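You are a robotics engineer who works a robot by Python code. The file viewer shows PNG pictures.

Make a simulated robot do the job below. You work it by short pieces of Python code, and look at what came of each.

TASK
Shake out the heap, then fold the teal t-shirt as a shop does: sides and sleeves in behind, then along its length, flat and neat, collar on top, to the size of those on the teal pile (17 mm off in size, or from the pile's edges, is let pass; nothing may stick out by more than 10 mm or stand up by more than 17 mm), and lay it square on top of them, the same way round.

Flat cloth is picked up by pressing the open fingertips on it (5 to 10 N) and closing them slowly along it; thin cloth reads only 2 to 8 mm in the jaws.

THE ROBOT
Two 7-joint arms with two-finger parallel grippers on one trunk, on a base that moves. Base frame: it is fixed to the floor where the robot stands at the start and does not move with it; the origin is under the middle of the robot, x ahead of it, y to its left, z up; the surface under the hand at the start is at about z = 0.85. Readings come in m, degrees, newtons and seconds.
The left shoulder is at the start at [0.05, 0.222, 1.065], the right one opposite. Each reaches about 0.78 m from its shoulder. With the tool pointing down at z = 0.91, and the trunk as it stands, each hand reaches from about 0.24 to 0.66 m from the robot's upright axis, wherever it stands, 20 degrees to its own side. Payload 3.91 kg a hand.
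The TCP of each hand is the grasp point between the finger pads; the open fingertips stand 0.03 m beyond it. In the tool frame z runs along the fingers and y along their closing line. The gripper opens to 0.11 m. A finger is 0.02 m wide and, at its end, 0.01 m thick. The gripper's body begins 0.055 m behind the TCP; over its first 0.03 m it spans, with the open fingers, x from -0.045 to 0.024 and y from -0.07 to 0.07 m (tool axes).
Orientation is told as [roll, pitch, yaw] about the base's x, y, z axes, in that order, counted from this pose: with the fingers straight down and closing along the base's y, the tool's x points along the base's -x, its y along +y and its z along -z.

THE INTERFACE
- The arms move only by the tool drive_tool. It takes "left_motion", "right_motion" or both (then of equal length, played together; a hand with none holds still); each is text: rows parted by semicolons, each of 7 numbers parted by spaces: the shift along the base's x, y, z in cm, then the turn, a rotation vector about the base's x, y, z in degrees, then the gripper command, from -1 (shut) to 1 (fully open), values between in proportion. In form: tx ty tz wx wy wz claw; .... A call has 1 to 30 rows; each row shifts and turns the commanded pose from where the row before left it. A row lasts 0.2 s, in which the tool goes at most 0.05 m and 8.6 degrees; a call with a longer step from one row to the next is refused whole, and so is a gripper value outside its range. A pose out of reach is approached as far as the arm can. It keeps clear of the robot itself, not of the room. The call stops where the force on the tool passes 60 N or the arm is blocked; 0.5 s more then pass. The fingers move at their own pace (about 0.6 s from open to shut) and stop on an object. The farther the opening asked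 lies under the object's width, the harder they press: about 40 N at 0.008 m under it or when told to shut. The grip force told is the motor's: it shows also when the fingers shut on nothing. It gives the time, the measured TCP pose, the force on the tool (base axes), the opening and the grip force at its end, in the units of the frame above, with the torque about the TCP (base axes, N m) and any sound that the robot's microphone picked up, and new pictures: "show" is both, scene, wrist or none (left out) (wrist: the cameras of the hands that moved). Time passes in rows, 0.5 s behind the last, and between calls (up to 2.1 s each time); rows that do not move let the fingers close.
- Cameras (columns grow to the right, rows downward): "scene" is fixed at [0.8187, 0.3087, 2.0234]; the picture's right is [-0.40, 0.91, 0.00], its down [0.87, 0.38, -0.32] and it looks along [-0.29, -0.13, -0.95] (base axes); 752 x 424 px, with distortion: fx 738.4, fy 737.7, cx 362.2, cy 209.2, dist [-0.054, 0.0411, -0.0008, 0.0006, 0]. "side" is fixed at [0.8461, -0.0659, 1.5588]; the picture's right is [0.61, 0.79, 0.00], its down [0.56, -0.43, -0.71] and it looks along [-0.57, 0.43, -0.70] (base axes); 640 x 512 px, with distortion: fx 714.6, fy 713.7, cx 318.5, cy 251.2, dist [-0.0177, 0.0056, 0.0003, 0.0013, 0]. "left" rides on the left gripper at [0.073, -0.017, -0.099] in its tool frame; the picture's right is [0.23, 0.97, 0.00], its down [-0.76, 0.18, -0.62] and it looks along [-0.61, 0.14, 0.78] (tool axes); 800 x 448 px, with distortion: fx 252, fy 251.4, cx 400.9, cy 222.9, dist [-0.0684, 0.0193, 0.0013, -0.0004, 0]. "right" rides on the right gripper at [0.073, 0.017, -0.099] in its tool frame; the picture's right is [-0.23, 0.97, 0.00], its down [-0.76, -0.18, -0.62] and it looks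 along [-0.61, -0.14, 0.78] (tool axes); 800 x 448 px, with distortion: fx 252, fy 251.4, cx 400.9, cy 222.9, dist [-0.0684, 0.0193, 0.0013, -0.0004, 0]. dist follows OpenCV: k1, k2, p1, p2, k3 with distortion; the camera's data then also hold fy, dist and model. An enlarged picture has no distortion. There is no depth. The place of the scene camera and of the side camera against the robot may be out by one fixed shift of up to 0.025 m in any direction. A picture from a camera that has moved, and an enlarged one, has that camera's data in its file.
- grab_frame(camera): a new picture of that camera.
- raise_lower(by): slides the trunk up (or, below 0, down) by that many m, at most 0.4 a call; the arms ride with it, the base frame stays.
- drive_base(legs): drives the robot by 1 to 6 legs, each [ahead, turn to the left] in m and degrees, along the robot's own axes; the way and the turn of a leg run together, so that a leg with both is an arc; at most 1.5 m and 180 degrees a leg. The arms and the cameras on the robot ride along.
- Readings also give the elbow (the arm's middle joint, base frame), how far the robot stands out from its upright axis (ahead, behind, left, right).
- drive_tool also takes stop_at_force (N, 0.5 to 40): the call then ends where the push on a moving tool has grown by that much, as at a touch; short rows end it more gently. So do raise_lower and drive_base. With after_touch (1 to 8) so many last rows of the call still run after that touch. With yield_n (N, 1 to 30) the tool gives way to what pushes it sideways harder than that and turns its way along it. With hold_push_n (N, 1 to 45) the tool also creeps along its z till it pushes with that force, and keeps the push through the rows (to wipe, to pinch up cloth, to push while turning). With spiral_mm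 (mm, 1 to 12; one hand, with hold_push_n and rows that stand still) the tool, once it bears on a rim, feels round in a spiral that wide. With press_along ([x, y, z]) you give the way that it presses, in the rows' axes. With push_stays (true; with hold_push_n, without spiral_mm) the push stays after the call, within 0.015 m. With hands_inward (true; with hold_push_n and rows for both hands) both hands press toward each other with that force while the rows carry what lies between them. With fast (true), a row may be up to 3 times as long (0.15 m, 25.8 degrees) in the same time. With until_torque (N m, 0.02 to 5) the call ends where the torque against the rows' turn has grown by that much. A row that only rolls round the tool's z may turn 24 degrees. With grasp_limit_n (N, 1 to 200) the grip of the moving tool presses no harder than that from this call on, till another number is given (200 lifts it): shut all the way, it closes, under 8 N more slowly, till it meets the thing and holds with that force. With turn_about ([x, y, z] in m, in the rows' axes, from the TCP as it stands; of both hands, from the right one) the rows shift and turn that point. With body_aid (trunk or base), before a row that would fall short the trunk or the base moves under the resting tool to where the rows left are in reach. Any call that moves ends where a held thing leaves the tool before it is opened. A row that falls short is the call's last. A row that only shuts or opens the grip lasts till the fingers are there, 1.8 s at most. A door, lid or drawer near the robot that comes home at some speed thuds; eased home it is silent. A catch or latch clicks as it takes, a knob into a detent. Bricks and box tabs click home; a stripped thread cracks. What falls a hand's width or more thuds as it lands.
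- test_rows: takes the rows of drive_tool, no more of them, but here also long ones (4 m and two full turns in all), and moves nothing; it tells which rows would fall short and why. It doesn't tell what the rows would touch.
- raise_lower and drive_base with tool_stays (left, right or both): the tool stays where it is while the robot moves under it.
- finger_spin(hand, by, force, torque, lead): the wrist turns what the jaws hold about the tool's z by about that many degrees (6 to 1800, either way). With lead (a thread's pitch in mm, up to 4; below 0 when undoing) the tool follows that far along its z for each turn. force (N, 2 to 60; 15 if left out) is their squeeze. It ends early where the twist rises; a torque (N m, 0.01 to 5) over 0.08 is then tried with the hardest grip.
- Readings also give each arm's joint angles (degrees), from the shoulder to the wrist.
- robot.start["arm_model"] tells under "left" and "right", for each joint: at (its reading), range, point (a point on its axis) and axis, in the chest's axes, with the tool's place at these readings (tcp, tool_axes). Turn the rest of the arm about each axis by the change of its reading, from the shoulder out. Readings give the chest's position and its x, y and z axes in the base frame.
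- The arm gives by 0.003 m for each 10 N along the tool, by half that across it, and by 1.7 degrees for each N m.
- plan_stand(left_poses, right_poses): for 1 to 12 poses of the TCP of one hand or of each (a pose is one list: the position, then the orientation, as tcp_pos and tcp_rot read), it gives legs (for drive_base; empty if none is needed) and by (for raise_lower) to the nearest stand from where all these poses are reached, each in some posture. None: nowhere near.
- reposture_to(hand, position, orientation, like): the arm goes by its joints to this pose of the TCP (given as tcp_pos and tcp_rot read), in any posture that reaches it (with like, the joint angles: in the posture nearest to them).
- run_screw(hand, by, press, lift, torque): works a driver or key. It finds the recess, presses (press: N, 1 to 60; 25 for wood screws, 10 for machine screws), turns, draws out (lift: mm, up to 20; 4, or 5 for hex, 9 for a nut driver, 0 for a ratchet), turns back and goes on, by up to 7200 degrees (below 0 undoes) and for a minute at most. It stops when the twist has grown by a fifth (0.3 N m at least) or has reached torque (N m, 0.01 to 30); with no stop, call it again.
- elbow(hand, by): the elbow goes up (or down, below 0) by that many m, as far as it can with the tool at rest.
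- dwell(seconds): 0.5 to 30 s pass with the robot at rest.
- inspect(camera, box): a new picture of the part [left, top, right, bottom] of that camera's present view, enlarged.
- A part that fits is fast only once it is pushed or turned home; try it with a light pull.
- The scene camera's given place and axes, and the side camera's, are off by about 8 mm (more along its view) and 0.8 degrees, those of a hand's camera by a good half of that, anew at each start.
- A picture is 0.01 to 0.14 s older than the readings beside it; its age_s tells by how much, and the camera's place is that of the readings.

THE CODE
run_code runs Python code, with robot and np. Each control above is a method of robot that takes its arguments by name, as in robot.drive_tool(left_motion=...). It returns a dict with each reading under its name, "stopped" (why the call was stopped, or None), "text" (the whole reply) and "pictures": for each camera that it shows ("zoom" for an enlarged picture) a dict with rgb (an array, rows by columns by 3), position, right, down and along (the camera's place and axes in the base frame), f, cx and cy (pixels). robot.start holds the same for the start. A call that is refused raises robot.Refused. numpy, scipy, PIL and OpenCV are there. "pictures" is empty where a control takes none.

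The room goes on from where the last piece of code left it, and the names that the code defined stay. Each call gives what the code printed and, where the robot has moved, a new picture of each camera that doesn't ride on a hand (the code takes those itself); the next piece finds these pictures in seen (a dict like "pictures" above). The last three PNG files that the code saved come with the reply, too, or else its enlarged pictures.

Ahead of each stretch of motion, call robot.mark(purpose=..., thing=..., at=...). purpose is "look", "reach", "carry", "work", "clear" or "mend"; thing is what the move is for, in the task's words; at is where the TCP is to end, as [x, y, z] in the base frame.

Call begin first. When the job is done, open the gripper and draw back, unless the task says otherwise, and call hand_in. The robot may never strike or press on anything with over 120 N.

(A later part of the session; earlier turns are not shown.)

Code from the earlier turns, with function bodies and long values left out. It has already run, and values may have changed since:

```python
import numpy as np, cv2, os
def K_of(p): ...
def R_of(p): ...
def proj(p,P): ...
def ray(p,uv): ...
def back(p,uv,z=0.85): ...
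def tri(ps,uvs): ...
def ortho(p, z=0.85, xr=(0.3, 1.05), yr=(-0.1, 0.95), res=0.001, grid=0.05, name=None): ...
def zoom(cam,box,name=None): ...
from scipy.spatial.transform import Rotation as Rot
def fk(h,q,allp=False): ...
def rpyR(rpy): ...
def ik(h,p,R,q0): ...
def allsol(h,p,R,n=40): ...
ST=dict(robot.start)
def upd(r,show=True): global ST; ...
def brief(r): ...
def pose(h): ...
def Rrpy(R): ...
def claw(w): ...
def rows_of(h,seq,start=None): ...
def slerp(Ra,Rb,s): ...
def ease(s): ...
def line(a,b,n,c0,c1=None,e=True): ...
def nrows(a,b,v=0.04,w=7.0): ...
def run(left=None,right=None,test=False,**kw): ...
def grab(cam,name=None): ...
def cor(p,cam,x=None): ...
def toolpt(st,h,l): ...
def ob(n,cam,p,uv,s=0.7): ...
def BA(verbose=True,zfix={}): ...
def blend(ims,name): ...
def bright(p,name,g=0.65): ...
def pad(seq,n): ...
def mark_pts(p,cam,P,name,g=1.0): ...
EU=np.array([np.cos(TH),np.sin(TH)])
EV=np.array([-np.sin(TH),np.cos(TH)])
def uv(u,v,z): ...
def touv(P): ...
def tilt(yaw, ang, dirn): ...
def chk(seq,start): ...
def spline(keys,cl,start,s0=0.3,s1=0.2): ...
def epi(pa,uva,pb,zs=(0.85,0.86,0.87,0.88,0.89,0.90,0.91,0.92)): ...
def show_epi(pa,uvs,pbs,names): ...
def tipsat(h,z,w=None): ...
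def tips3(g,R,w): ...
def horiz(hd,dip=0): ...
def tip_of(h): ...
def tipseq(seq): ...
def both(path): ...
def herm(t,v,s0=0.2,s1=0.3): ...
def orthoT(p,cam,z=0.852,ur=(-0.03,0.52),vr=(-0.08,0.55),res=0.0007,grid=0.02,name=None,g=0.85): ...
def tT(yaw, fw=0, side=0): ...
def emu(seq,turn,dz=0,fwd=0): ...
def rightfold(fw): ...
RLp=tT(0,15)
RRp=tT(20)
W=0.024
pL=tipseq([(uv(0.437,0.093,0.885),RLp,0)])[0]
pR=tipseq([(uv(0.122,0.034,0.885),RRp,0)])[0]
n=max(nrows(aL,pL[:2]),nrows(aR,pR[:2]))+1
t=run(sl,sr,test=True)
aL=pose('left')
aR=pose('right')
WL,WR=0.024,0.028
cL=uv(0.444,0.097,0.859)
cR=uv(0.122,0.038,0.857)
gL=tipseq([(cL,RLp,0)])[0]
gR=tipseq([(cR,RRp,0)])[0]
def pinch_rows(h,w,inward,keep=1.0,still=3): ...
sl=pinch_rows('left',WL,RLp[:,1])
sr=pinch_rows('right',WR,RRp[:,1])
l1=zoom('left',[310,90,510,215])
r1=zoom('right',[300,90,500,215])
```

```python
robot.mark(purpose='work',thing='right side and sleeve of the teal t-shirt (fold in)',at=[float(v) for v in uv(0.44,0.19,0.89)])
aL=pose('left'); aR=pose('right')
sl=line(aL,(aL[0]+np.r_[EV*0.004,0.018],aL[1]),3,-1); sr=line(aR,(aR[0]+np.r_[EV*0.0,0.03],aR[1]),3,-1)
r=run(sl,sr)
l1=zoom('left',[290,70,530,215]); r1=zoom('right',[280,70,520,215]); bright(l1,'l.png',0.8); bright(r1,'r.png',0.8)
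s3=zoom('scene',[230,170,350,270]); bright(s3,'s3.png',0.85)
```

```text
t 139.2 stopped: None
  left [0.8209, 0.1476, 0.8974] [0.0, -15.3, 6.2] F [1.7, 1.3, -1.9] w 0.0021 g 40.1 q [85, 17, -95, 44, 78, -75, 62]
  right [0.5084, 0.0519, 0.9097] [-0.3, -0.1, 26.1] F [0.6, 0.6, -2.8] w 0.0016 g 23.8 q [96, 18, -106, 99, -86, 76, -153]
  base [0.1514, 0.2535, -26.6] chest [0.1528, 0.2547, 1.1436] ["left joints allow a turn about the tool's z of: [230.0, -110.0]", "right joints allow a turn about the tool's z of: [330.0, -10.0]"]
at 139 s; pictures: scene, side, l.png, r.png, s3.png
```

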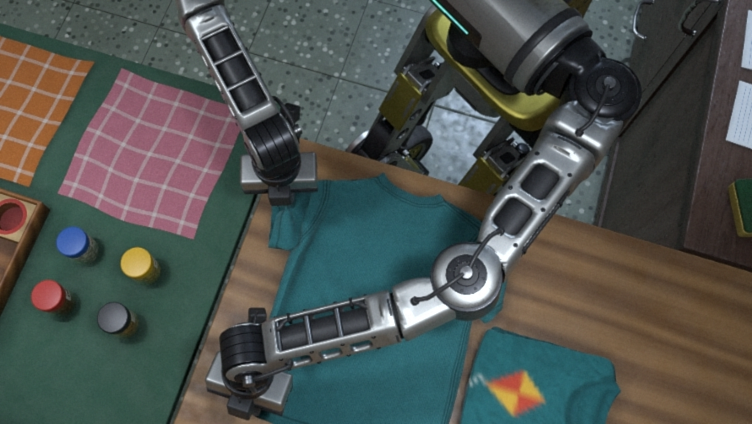

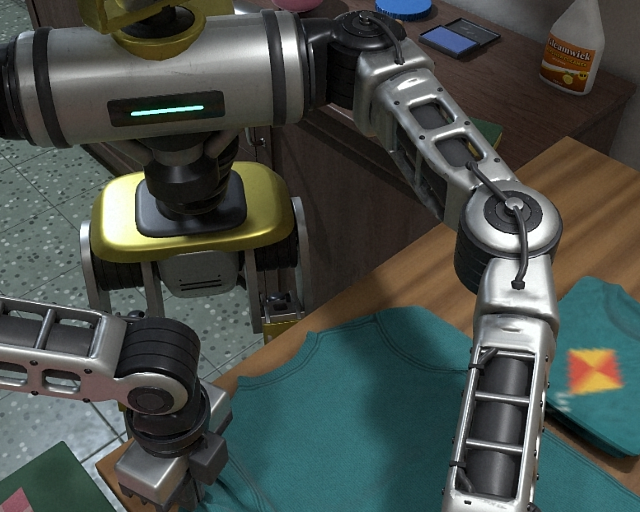

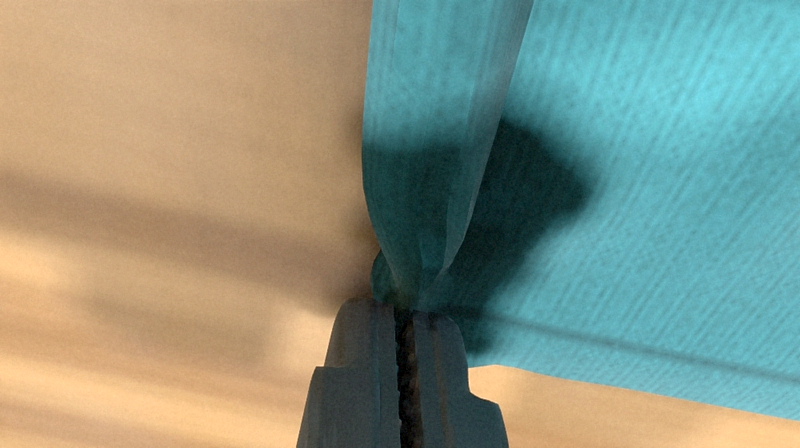

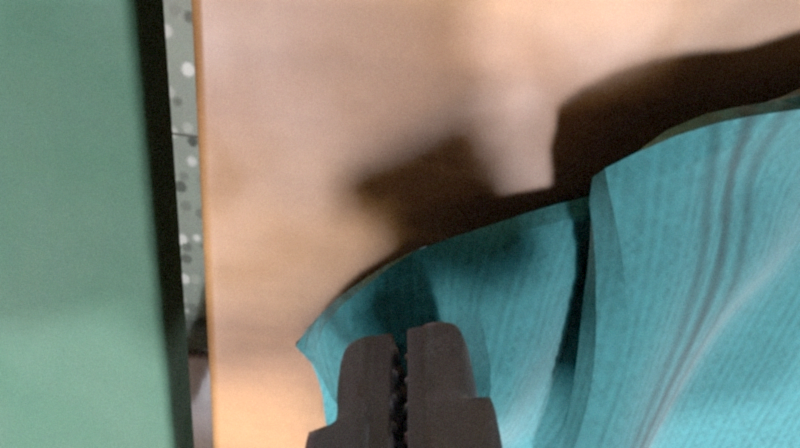

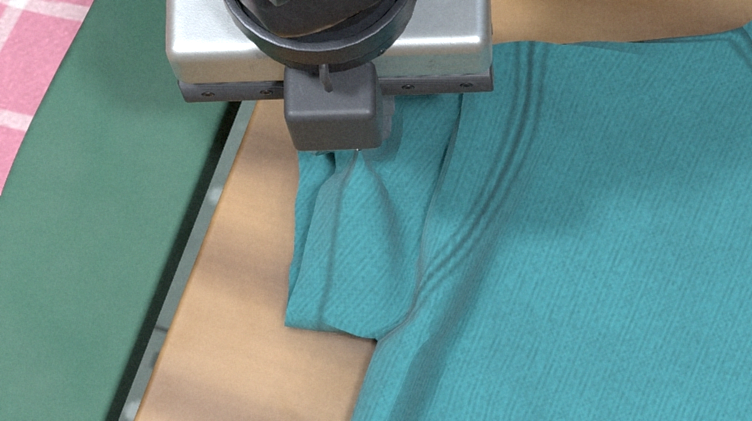

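```python
def tipspline(h,keys,cl=-1,**kw):
    st=(tip_of(h),pose(h)[1])
    return tipseq(spline(keys,cl,st,**kw))
sl=tipspline('left',[(4,uv(0.446,0.125,0.886),tT(0,15,-5)),(8,uv(0.446,0.150,0.894),tT(0,15,-15)),(12,uv(0.446,0.175,0.886),tT(0,15,-26)),(17,uv(0.446,0.192,0.865),tT(0,15,-35))])
sr=tipspline('right',[(4,uv(0.120,0.080,0.94),tT(12)),(8,uv(0.122,0.150,0.972),tT(0)),(12,uv(0.122,0.225,0.942),tT(-11)),(17,uv(0.122,0.282,0.870),tT(-20))])
print(chk(sl,pose('left')),chk(sr,pose('right')))
t=run(sl,sr,test=True)
if 'every row' in t['text']:
    r=run(sl,sr)
    s3=zoom('scene',[220,150,560,424]); orthoT(s3,'scene',name='o1.png')
    pl=grab('left'); bright(pl,'l.png',0.8); pr=grab('right'); bright(pr,'r.png',0.8)
```

```text
(17, np.float64(0.0085), np.float64(2.75)) (17, np.float64(0.0229), np.float64(3.0))
every row is in reach
t 143.0 stopped: None
  left [0.8099, 0.2456, 0.889] [-36.1, -12.0, 14.8] F [0.2, -0.3, 0.1] w 0.002 g 40.7 q [73, 55, -85, 80, 88, -43, 60]
  right [0.4885, 0.2855, 0.9] [0.1, 0.2, -13.9] F [0.9, 0.6, 1.6] w 0.0014 g 23.0 q [97, -21, -106, 82, -80, 73, -92]
  base [0.1514, 0.2535, -26.6] chest [0.1529, 0.2546, 1.1435] ["left joints allow a turn about the tool's z of: [230.0, -110.0]", "right joints allow a turn about the tool's z of: [260.0, -80.0]"]
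at 143 s; pictures: scene, side, o1.png, l.png, r.png
```

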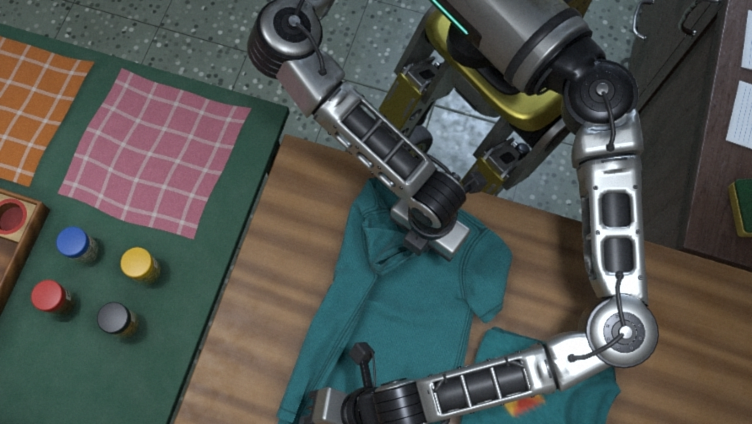

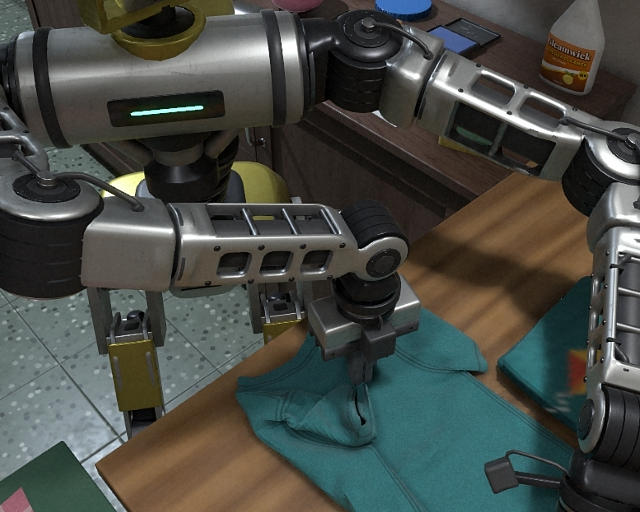

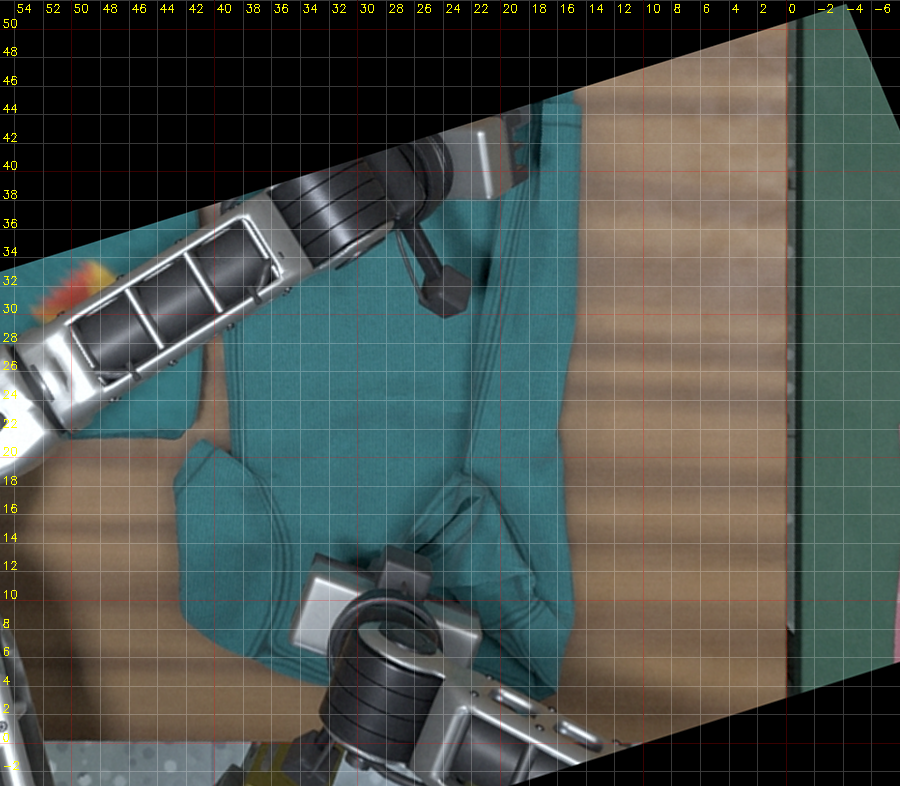

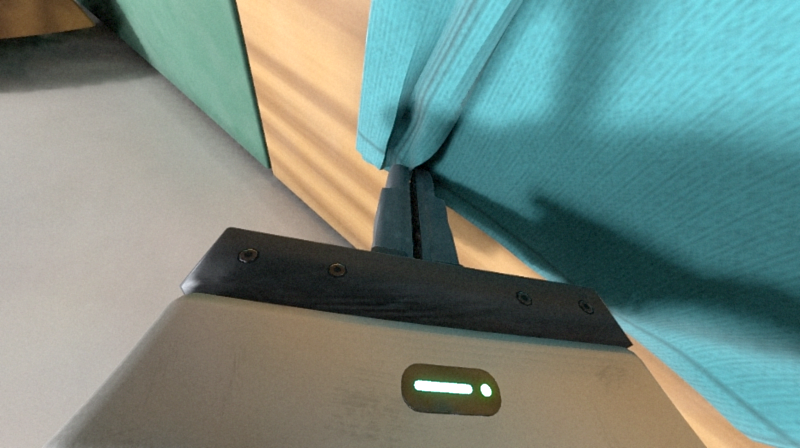

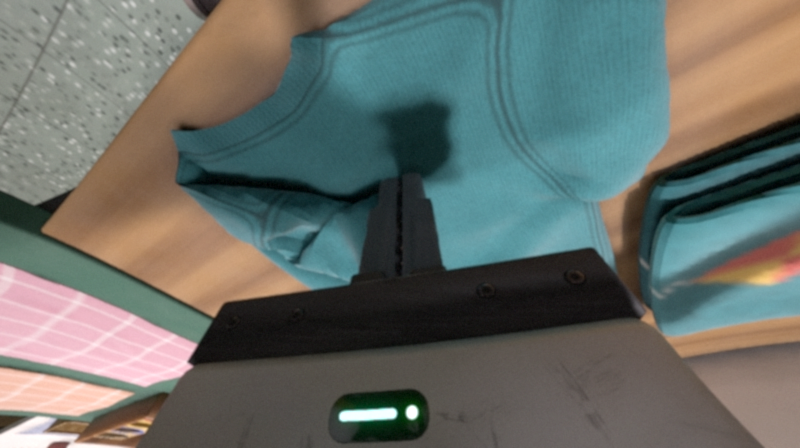

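```python
s1=zoom('side',[225,340,405,485]); bright(s1,'s1.png',0.85)
s3=zoom('scene',[310,170,450,300]); bright(s3,'s3.png',0.85)
r1=zoom('right',[160,110,450,300]); bright(r1,'r.png',0.85)
```

```text
at 143 s; pictures: s1.png, s3.png, r.png
```

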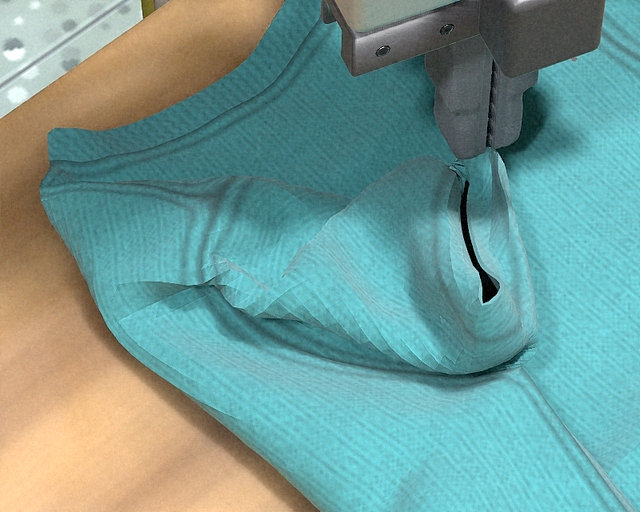

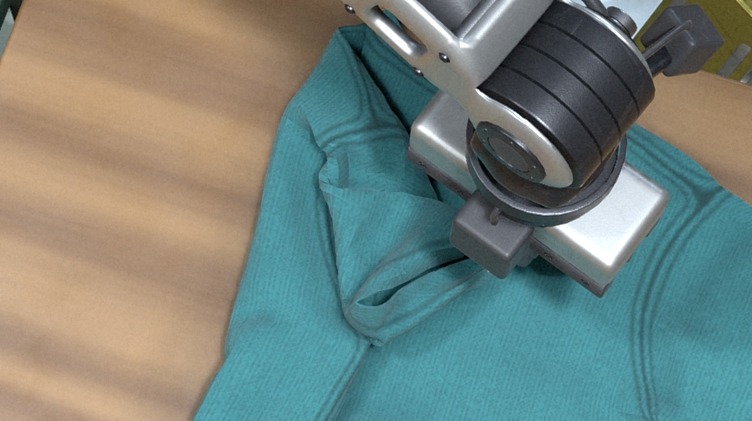

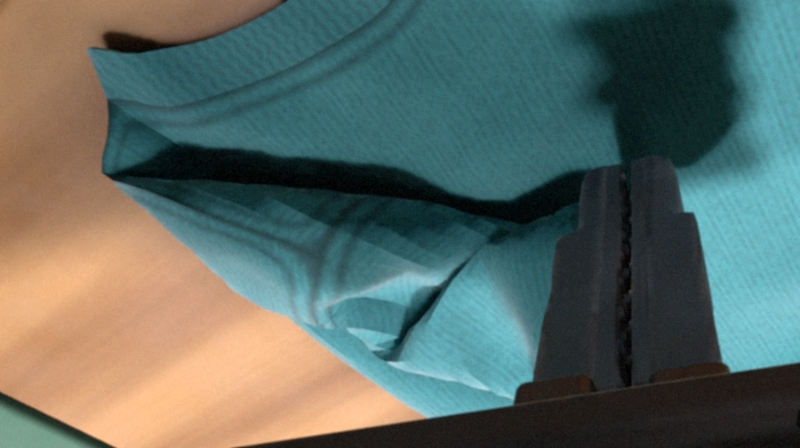

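```python
sl=tipspline('left',[(4,uv(0.446,0.199,0.862),tT(0,15,-37))])
sr=tipspline('right',[(4,uv(0.124,0.267,0.866),tT(-20))])
for s in(sl,sr): s.append((s[-1][0],s[-1][1],claw(0.016)))
r=run(sl,sr)
robot.mark(purpose='clear',thing='right side of the teal t-shirt',at=[float(v) for v in uv(0.13,0.22,1.0)])
sl=tipspline('left',[(3,uv(0.44,0.232,0.885),tT(0,15,-37)),(10,uv(0.40,0.33,1.0),tT(0,15,-10))],([0,3,10],[claw(0.016),claw(0.016),claw(0.03)]))
sr=tipspline('right',[(3,uv(0.124,0.275,0.91),tT(-20)),(10,uv(0.12,0.20,0.99),tT(-20))],([0,3,10],[claw(0.016),claw(0.016),claw(0.035)]))
t=run(sl,sr,test=True)
if 'every row' in t['text']:
    r=run(sl,sr)
    s3=zoom('scene',[220,150,560,424]); orthoT(s3,'scene',name='o1.png')
    s1=zoom('side',[225,340,435,508]); bright(s1,'s1.png',0.85)
    pl=grab('left'); bright(pl,'l.png',0.8); pr=grab('right')
```

```text
t 144.5 stopped: None
  left [0.8088, 0.2517, 0.8881] [-38.5, -12.1, 15.4] F [0.4, -0.2, 3.3] w 0.0155 g 0.1 q [72, 57, -84, 82, 90, -40, 58]
  right [0.4909, 0.2709, 0.8962] [0.0, 0.0, -14.1] F [-0.6, 1.6, 1.8] w 0.0164 g 0.0 q [97, -19, -107, 84, -81, 72, -92]
  base [0.1514, 0.2535, -26.6] chest [0.1524, 0.2546, 1.1436] ["left joints allow a turn about the tool's z of: [230.0, -110.0]", "right joints allow a turn about the tool's z of: [260.0, -80.0]"]
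every row is in reach
t 147.4 stopped: None
  left [0.7517, 0.3671, 1.0258] [-9.7, -14.8, 8.4] F [0.0, 1.8, -1.4] w 0.0309 g 0.0 q [91, 69, -80, 99, 83, -86, 64]
  right [0.4947, 0.2036, 1.0198] [0.2, -0.2, -14.1] F [-0.9, 1.1, 1.6] w 0.0354 g 0.0 q [109, -4, -95, 92, -72, 83, -98]
  base [0.1514, 0.2535, -26.6] chest [0.1528, 0.2547, 1.1448] ["left joints allow a turn about the tool's z of: [230.0, -110.0]", "right joints allow a turn about the tool's z of: [290.0, -70.0]"]
at 147 s; pictures: scene, side, o1.png, s1.png, l.png
```

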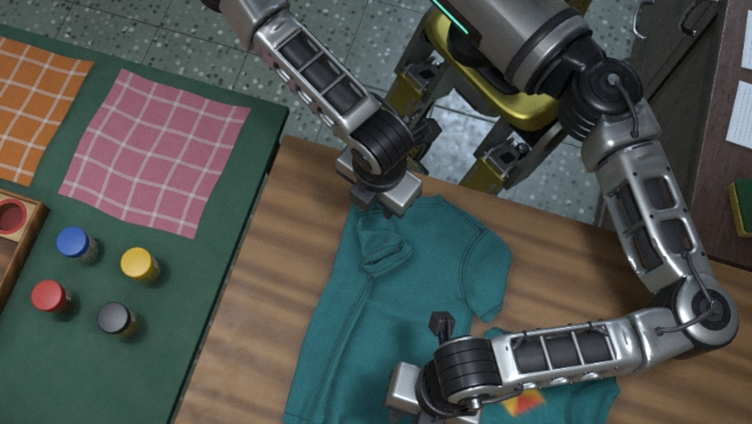

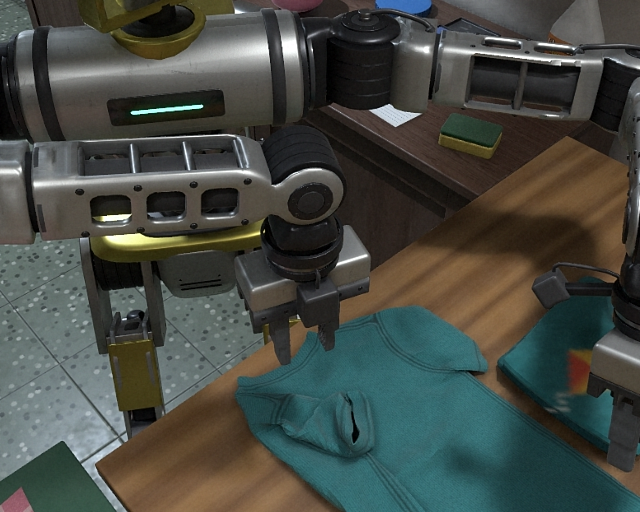

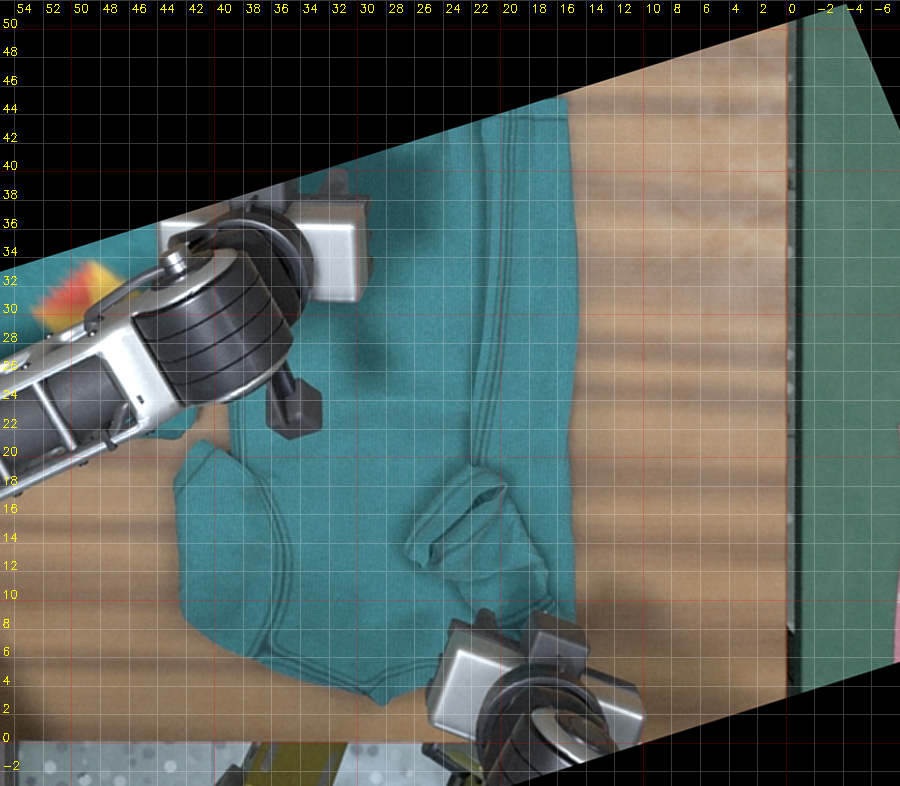

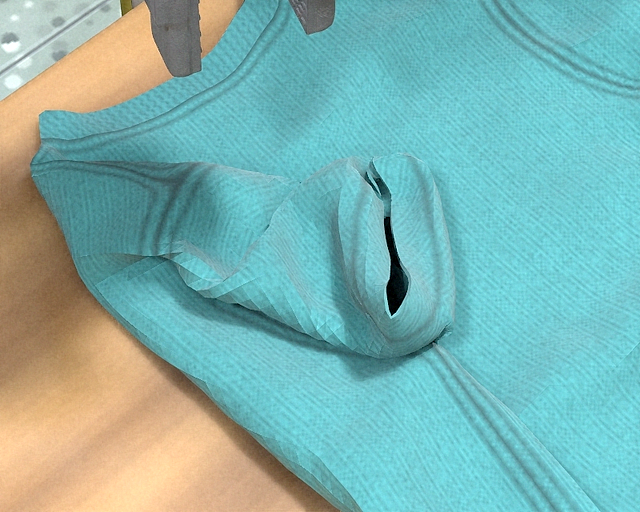

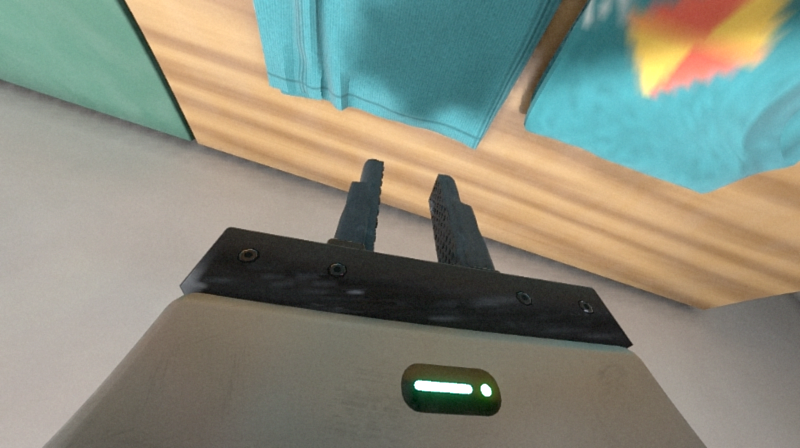

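```python
s3=zoom('scene',[335,200,435,290]); bright(s3,'s3.png',0.85)
r1=zoom('right',[300,60,540,240]); bright(r1,'r.png',0.85)
l1=zoom('left',[240,0,500,146]); bright(l1,'l.png',0.85)
```

```text
at 147 s; pictures: s3.png, r.png, l.png
```

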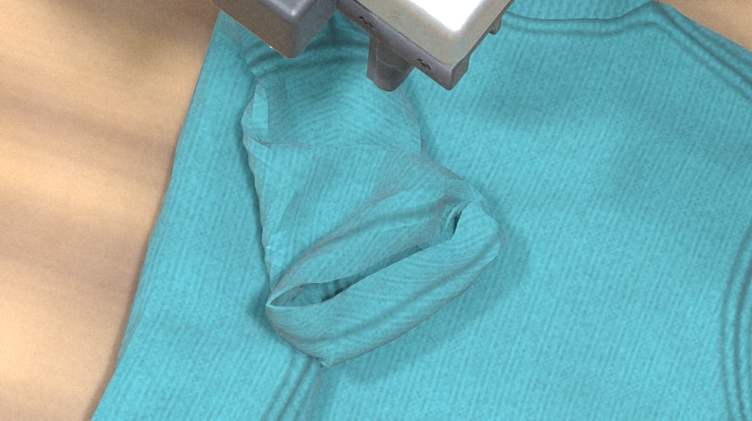

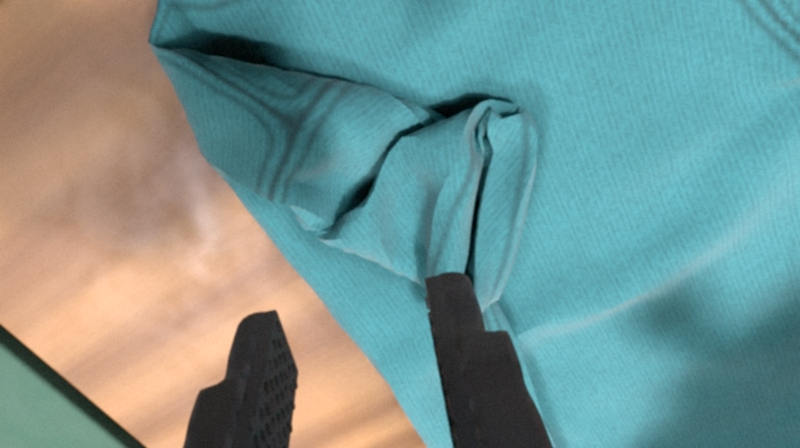

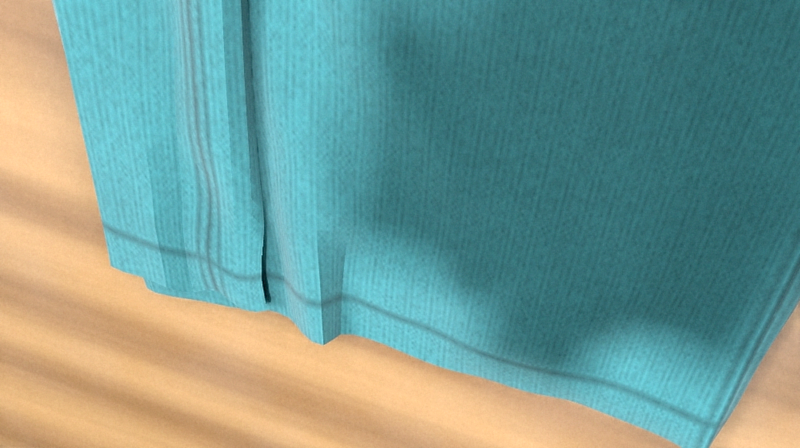

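```python
S1=cor(s1,'side');S3=cor(s3,'scene');R1=cor(r1,'right')
for n,a,b in(('low end',(392,317),(270,305)),('top end',(372,163),(463,207)),('mid far lip',(398,258),(365,278)),('armpit',(436,341),(328,364)),('ridge',(205,292),(245,135)),('shoulder pt',(170,185),None),('corner',(32,172),None)):
    if b: X,e=tri([S1,S3],[a,b]); print(n,touv(X),np.round(e,4),proj(R1,X))
print(touv(tri([S1,R1],[(160,190),(283,118)])[0]), touv(tri([S1,R1],[(32,172),(150,42)])[0]))
```

```text
low end [0.193 0.201 0.903] [0. 0.] [[450.699 342.339]]
top end [0.134 0.251 0.878] [0.001 0.001] [[488.382 136.466]]
mid far lip [0.171 0.227 0.884] [0. 0.] [[475.63  249.929]]
armpit [0.197 0.223 0.864] [0.001 0.001] [[484.878 280.864]]
ridge [0.131 0.172 0.873] [0.001 0.001] [[313.987 233.023]]
[0.086 0.188 0.873] [0.041 0.161 0.861]
at 147 s; pictures: none, as the robot has not moved
```

```python
def tD(yaw,ang,dirn): return tilt(yaw+6,ang,dirn+6)
cg=uv(0.166,0.2245,0.873); Rc=tD(-40,5,230)
robot.mark(purpose='mend',thing='right sleeve of the teal t-shirt (pull it flat)',at=[float(v) for v in cg+[0,0,0.03]])
sl=tipspline('left',[(6,uv(0.25,0.29,0.975),tD(-25,5,230)),(11,cg+[0,0,0.035],Rc)],claw(0.03))
sr=pad(tipspline('right',[(7,uv(0.15,0.01,1.02),tT(-10))],claw(0.03)),11)
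print(chk(sl,pose('left')),chk(sr,pose('right')))
end=tipseq([(cg,Rc,claw(0.03)),(uv(0.158,0.26,0.868),tD(-36,35,234),-1)])
t=run(sl+end,pad(sr,13),test=True)
if 'every row' in t['text']:
    r=run(sl,sr)
    g=tipseq([(cg,Rc,0)])[0]
    z=zoom('left',[290,70,530,215]); mark_pts(z,'left',tips3(g[0],Rc,0.03),'m.png',0.8)
    z=zoom('side',[260,340,420,470]); mark_pts(z,'side',tips3(g[0],Rc,0.03),'m2.png',0.8)
```

```text
(11, np.float64(0.0313), np.float64(5.27)) (11, np.float64(0.0381), np.float64(1.44))
every row is in reach
t 150.1 stopped: None
  left [0.5383, 0.2356, 0.9379] [-5.2, 0.2, -34.2] F [0.4, 2.0, 1.5] w 0.0309 g 0.2 q [84, 51, -87, 124, 88, -86, 65]
  right [0.5441, 0.0176, 1.0499] [-0.2, 0.0, -4.0] F [-1.7, 0.0, 1.0] w 0.0304 g 0.1 q [107, 18, -95, 86, -74, 92, -135]
  base [0.1514, 0.2535, -26.6] chest [0.1528, 0.2547, 1.1445] ["left joints allow a turn about the tool's z of: [230.0, -100.0]", "right joints allow a turn about the tool's z of: [330.0, -30.0]"]
at 150 s; pictures: scene, side, m.png, m2.png
```

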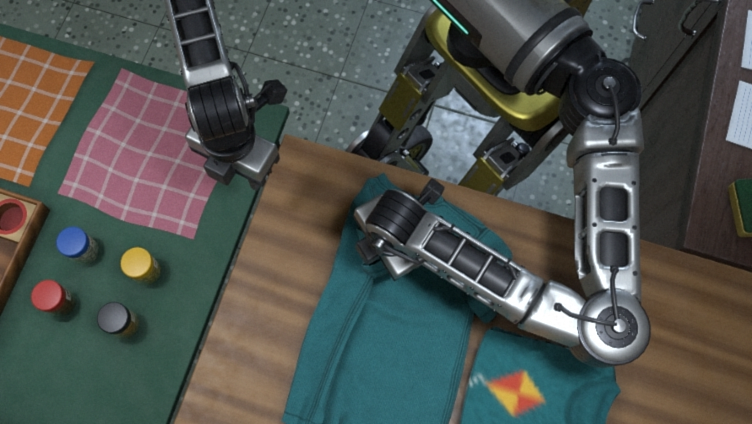

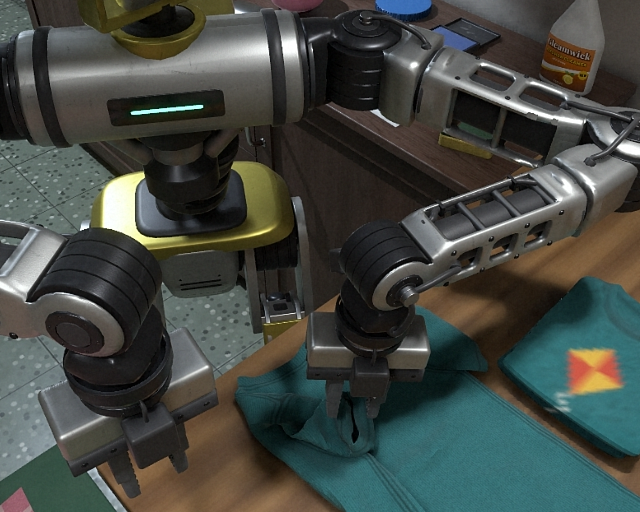

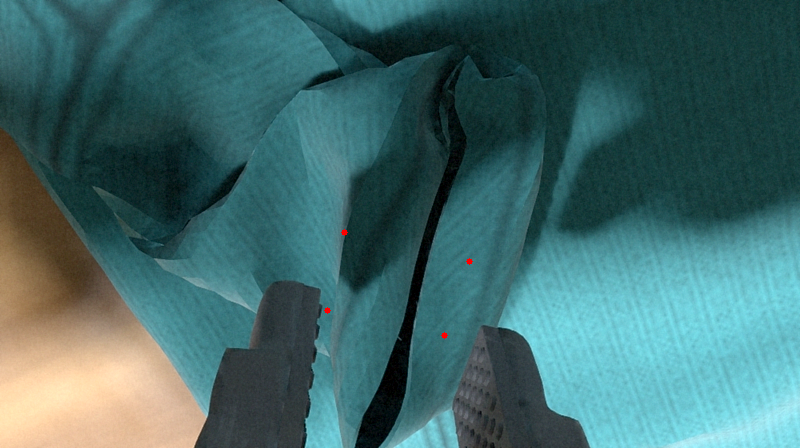

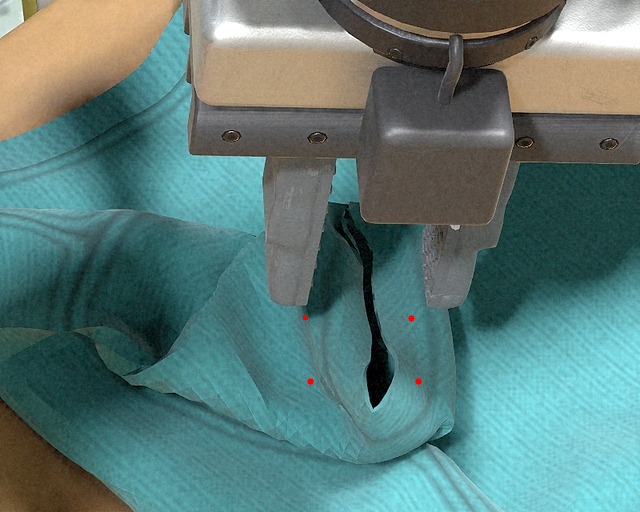

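```python
cg=uv(0.1665,0.2275,0.874)
sl=tipspline('left',[(4,cg,Rc)],claw(0.04)); sl.append((sl[-1][0],sl[-1][1],-1))
r=run(sl)
z=zoom('left',[290,70,530,215]); bright(z,'m.png',0.8)
sl=tipspline('left',[(3,uv(0.166,0.237,0.885),tD(-38,18,232)),(7,uv(0.158,0.253,0.874),tD(-36,35,234))],-1)
r=run(sl)
z=zoom('left',[200,40,530,235]); bright(z,'m3.png',0.8)
z=zoom('side',[225,340,435,508]); bright(z,'m2.png',0.8)
```

```text
t 151.8 stopped: None
  left [0.5401, 0.2374, 0.9039] [-4.9, 0.1, -33.9] F [-0.4, 2.9, 0.2] w 0.0023 g 40.6 q [80, 51, -90, 123, 83, -83, 65]
  right [0.5441, 0.0175, 1.0499] [-0.2, 0.0, -4.0] F [-1.6, -0.1, 1.1] w 0.0304 g 0.0 q [107, 18, -95, 86, -74, 92, -135]
  base [0.1514, 0.2535, -26.6] chest [0.1528, 0.2547, 1.1445] ["left joints allow a turn about the tool's z of: [230.0, -110.0]"]
t 154.8 stopped: None
  left [0.5352, 0.2754, 0.8994] [-35.0, -0.2, -29.6] F [-2.2, 3.5, 0.8] w 0.0023 g 39.6 q [67, 74, -83, 124, 104, -56, 36]
  right [0.5441, 0.0175, 1.0499] [-0.2, 0.0, -4.1] F [-2.2, 0.5, 0.1] w 0.0304 g 0.0 q [107, 18, -95, 86, -74, 92, -135]
  base [0.1514, 0.2535, -26.6] chest [0.1528, 0.2547, 1.1445] ["left joints allow a turn about the tool's z of: [210.0, -130.0]"]
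at 155 s; pictures: scene, side, m.png, m3.png, m2.png
```

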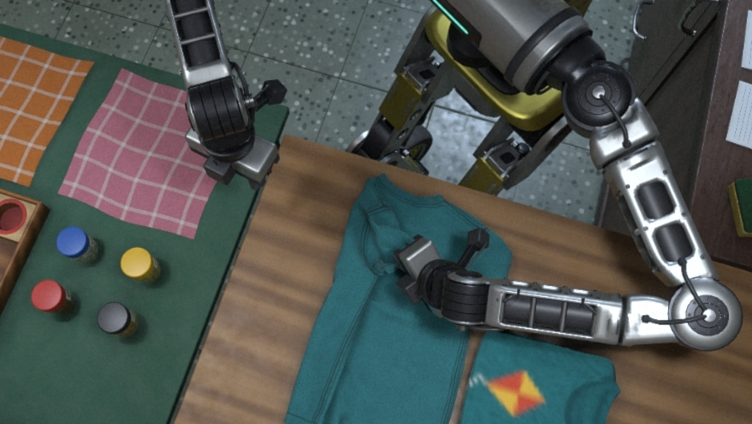

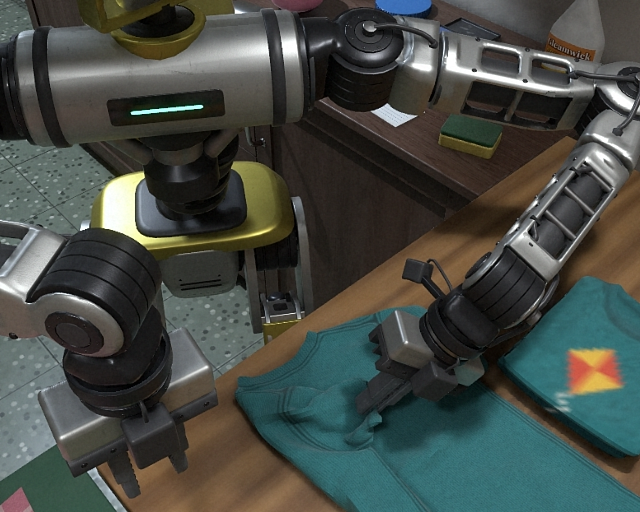

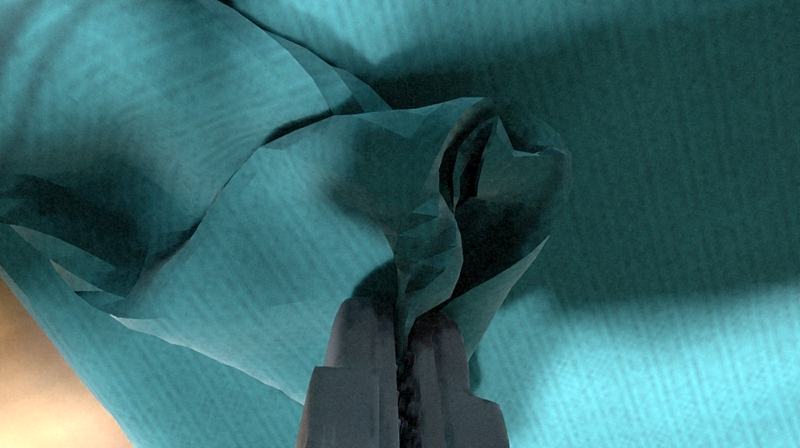

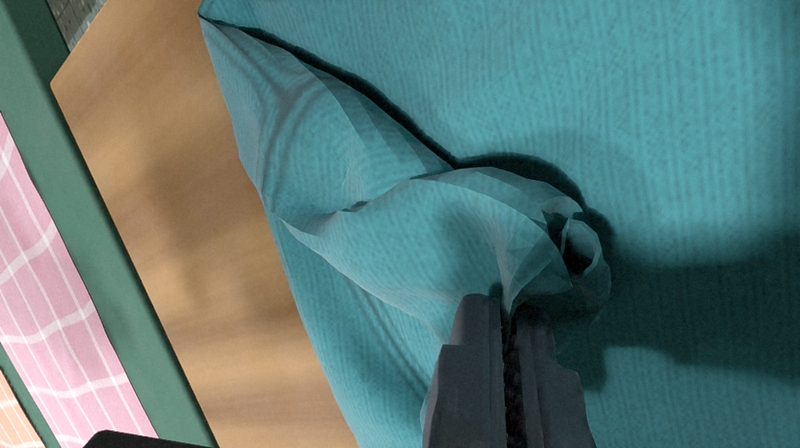

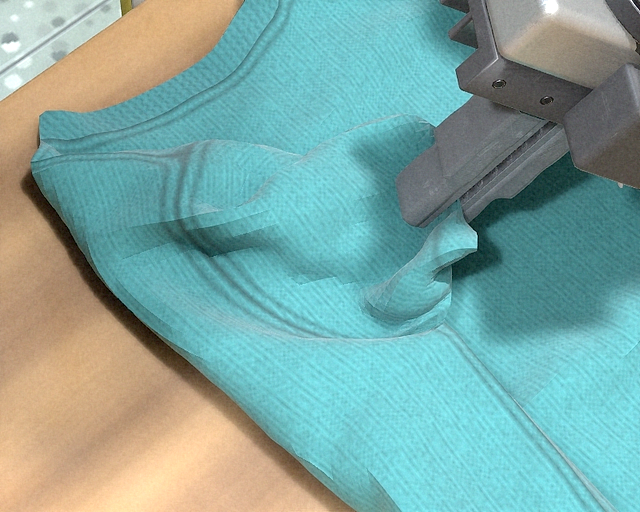

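```python
sl=tipspline('left',[(4,uv(0.161,0.272,0.869),tD(-34,38,236))],-1)
r=run(sl)
z=zoom('left',[200,40,530,235]); bright(z,'m3.png',0.8)
z=zoom('side',[225,340,435,508]); bright(z,'m2.png',0.8)
s3=zoom('scene',[290,160,470,330]); orthoT(s3,'scene',ur=(0,0.3),vr=(0.1,0.4),res=0.0005,name='o1.png')
```

```text
t 156.0 stopped: None
  left [0.536, 0.2953, 0.8922] [-37.9, -0.1, -28.2] F [-1.9, 2.3, -1.3] w 0.0023 g 40.3 q [64, 79, -83, 123, 108, -53, 29]
  right [0.5441, 0.0176, 1.0499] [-0.2, 0.0, -4.0] F [-2.2, 0.7, 0.0] w 0.0304 g 0.0 q [107, 18, -95, 86, -74, 92, -135]
  base [0.1514, 0.2535, -26.6] chest [0.1528, 0.2547, 1.1445] ["left joints allow a turn about the tool's z of: [200.0, -140.0]"]
at 156 s; pictures: scene, side, m3.png, m2.png, o1.png
```

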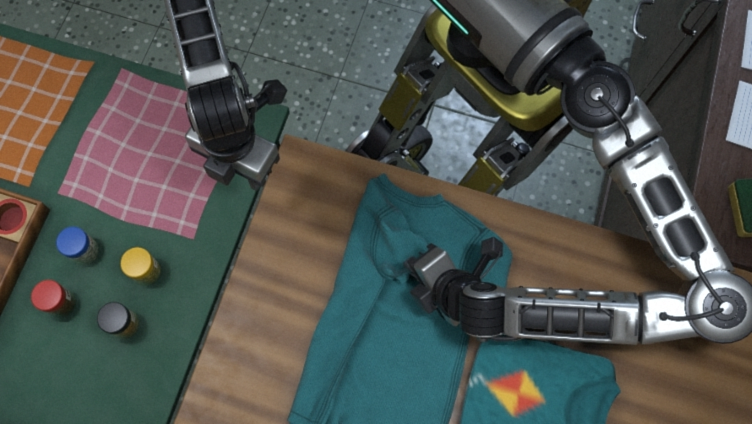

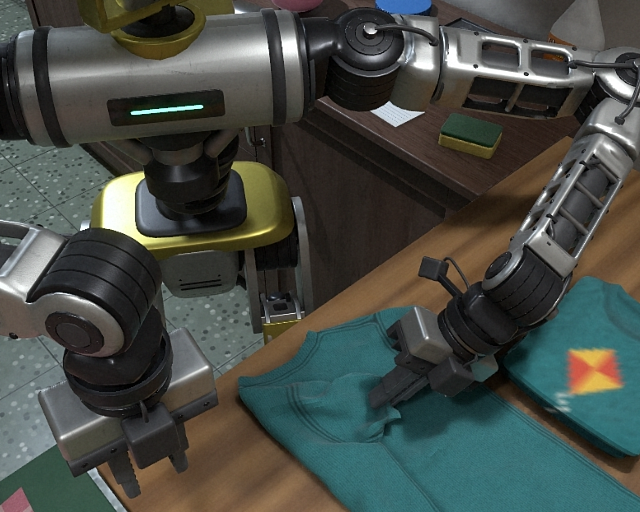

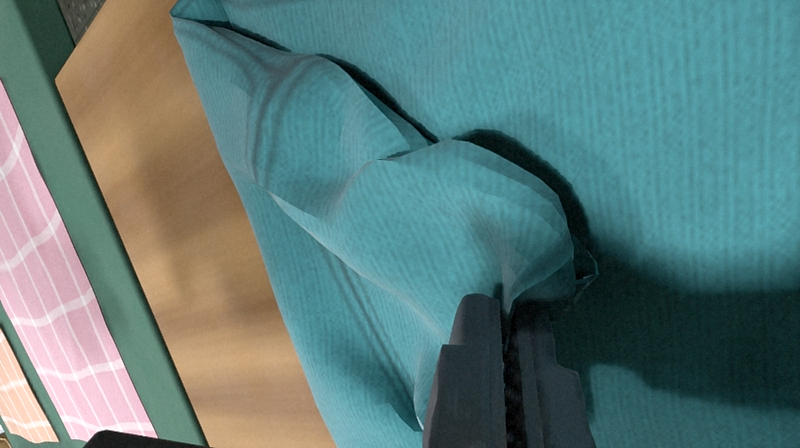

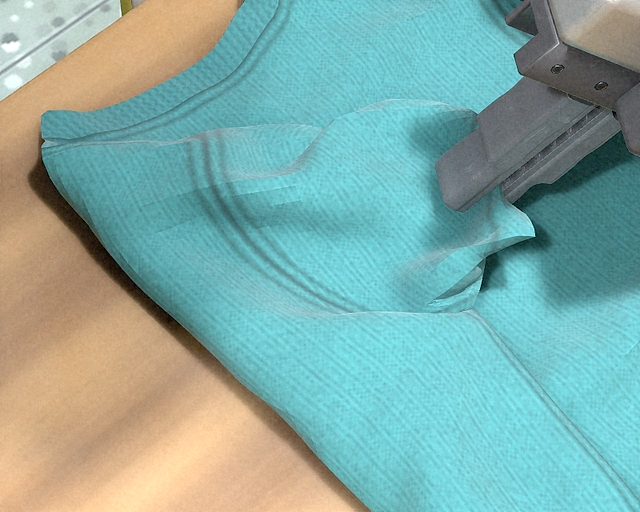

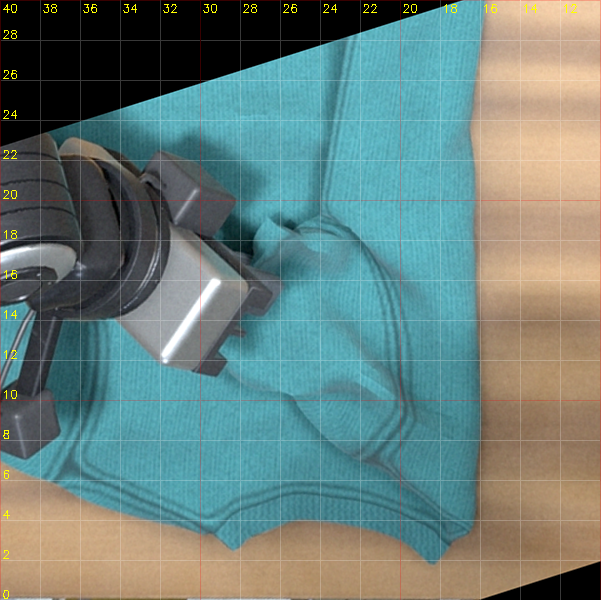

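```python
robot.mark(purpose='mend',thing='right side fold of the teal t-shirt',at=[float(v) for v in uv(0.165,0.26,0.892)])
sl=tipspline('left',[(4,uv(0.158,0.228,0.905),tD(-34,28,236)),(8,uv(0.155,0.180,0.925),tD(-32,15,238)),(12,uv(0.155,0.218,0.908),tD(-33,28,237)),(16,uv(0.155,0.245,0.870),tD(-34,38,236))],-1)
t=run(sl,test=True)
r=run(sl)
z=zoom('left',[200,40,530,235]); bright(z,'m3.png',0.8)
z=zoom('side',[225,340,435,508]); bright(z,'m2.png',0.8)
s3=zoom('scene',[220,150,560,424]); orthoT(s3,'scene',name='o1.png')
```

```text
every row is in reach
t 160.0 stopped: None
  left [0.5338, 0.2684, 0.8931] [-37.9, 0.2, -27.9] F [0.9, 2.7, 1.1] w 0.0023 g 40.1 q [65, 74, -84, 123, 105, -53, 36]
  right [0.5441, 0.0175, 1.0499] [-0.2, 0.0, -4.1] F [-0.3, 0.9, 1.3] w 0.0304 g 0.0 q [108, 18, -96, 86, -73, 91, -136]
  base [0.1514, 0.2535, -26.6] chest [0.1528, 0.2547, 1.144] ["left joints allow a turn about the tool's z of: [210.0, -140.0]"]
at 160 s; pictures: scene, side, m3.png, m2.png, o1.png
```

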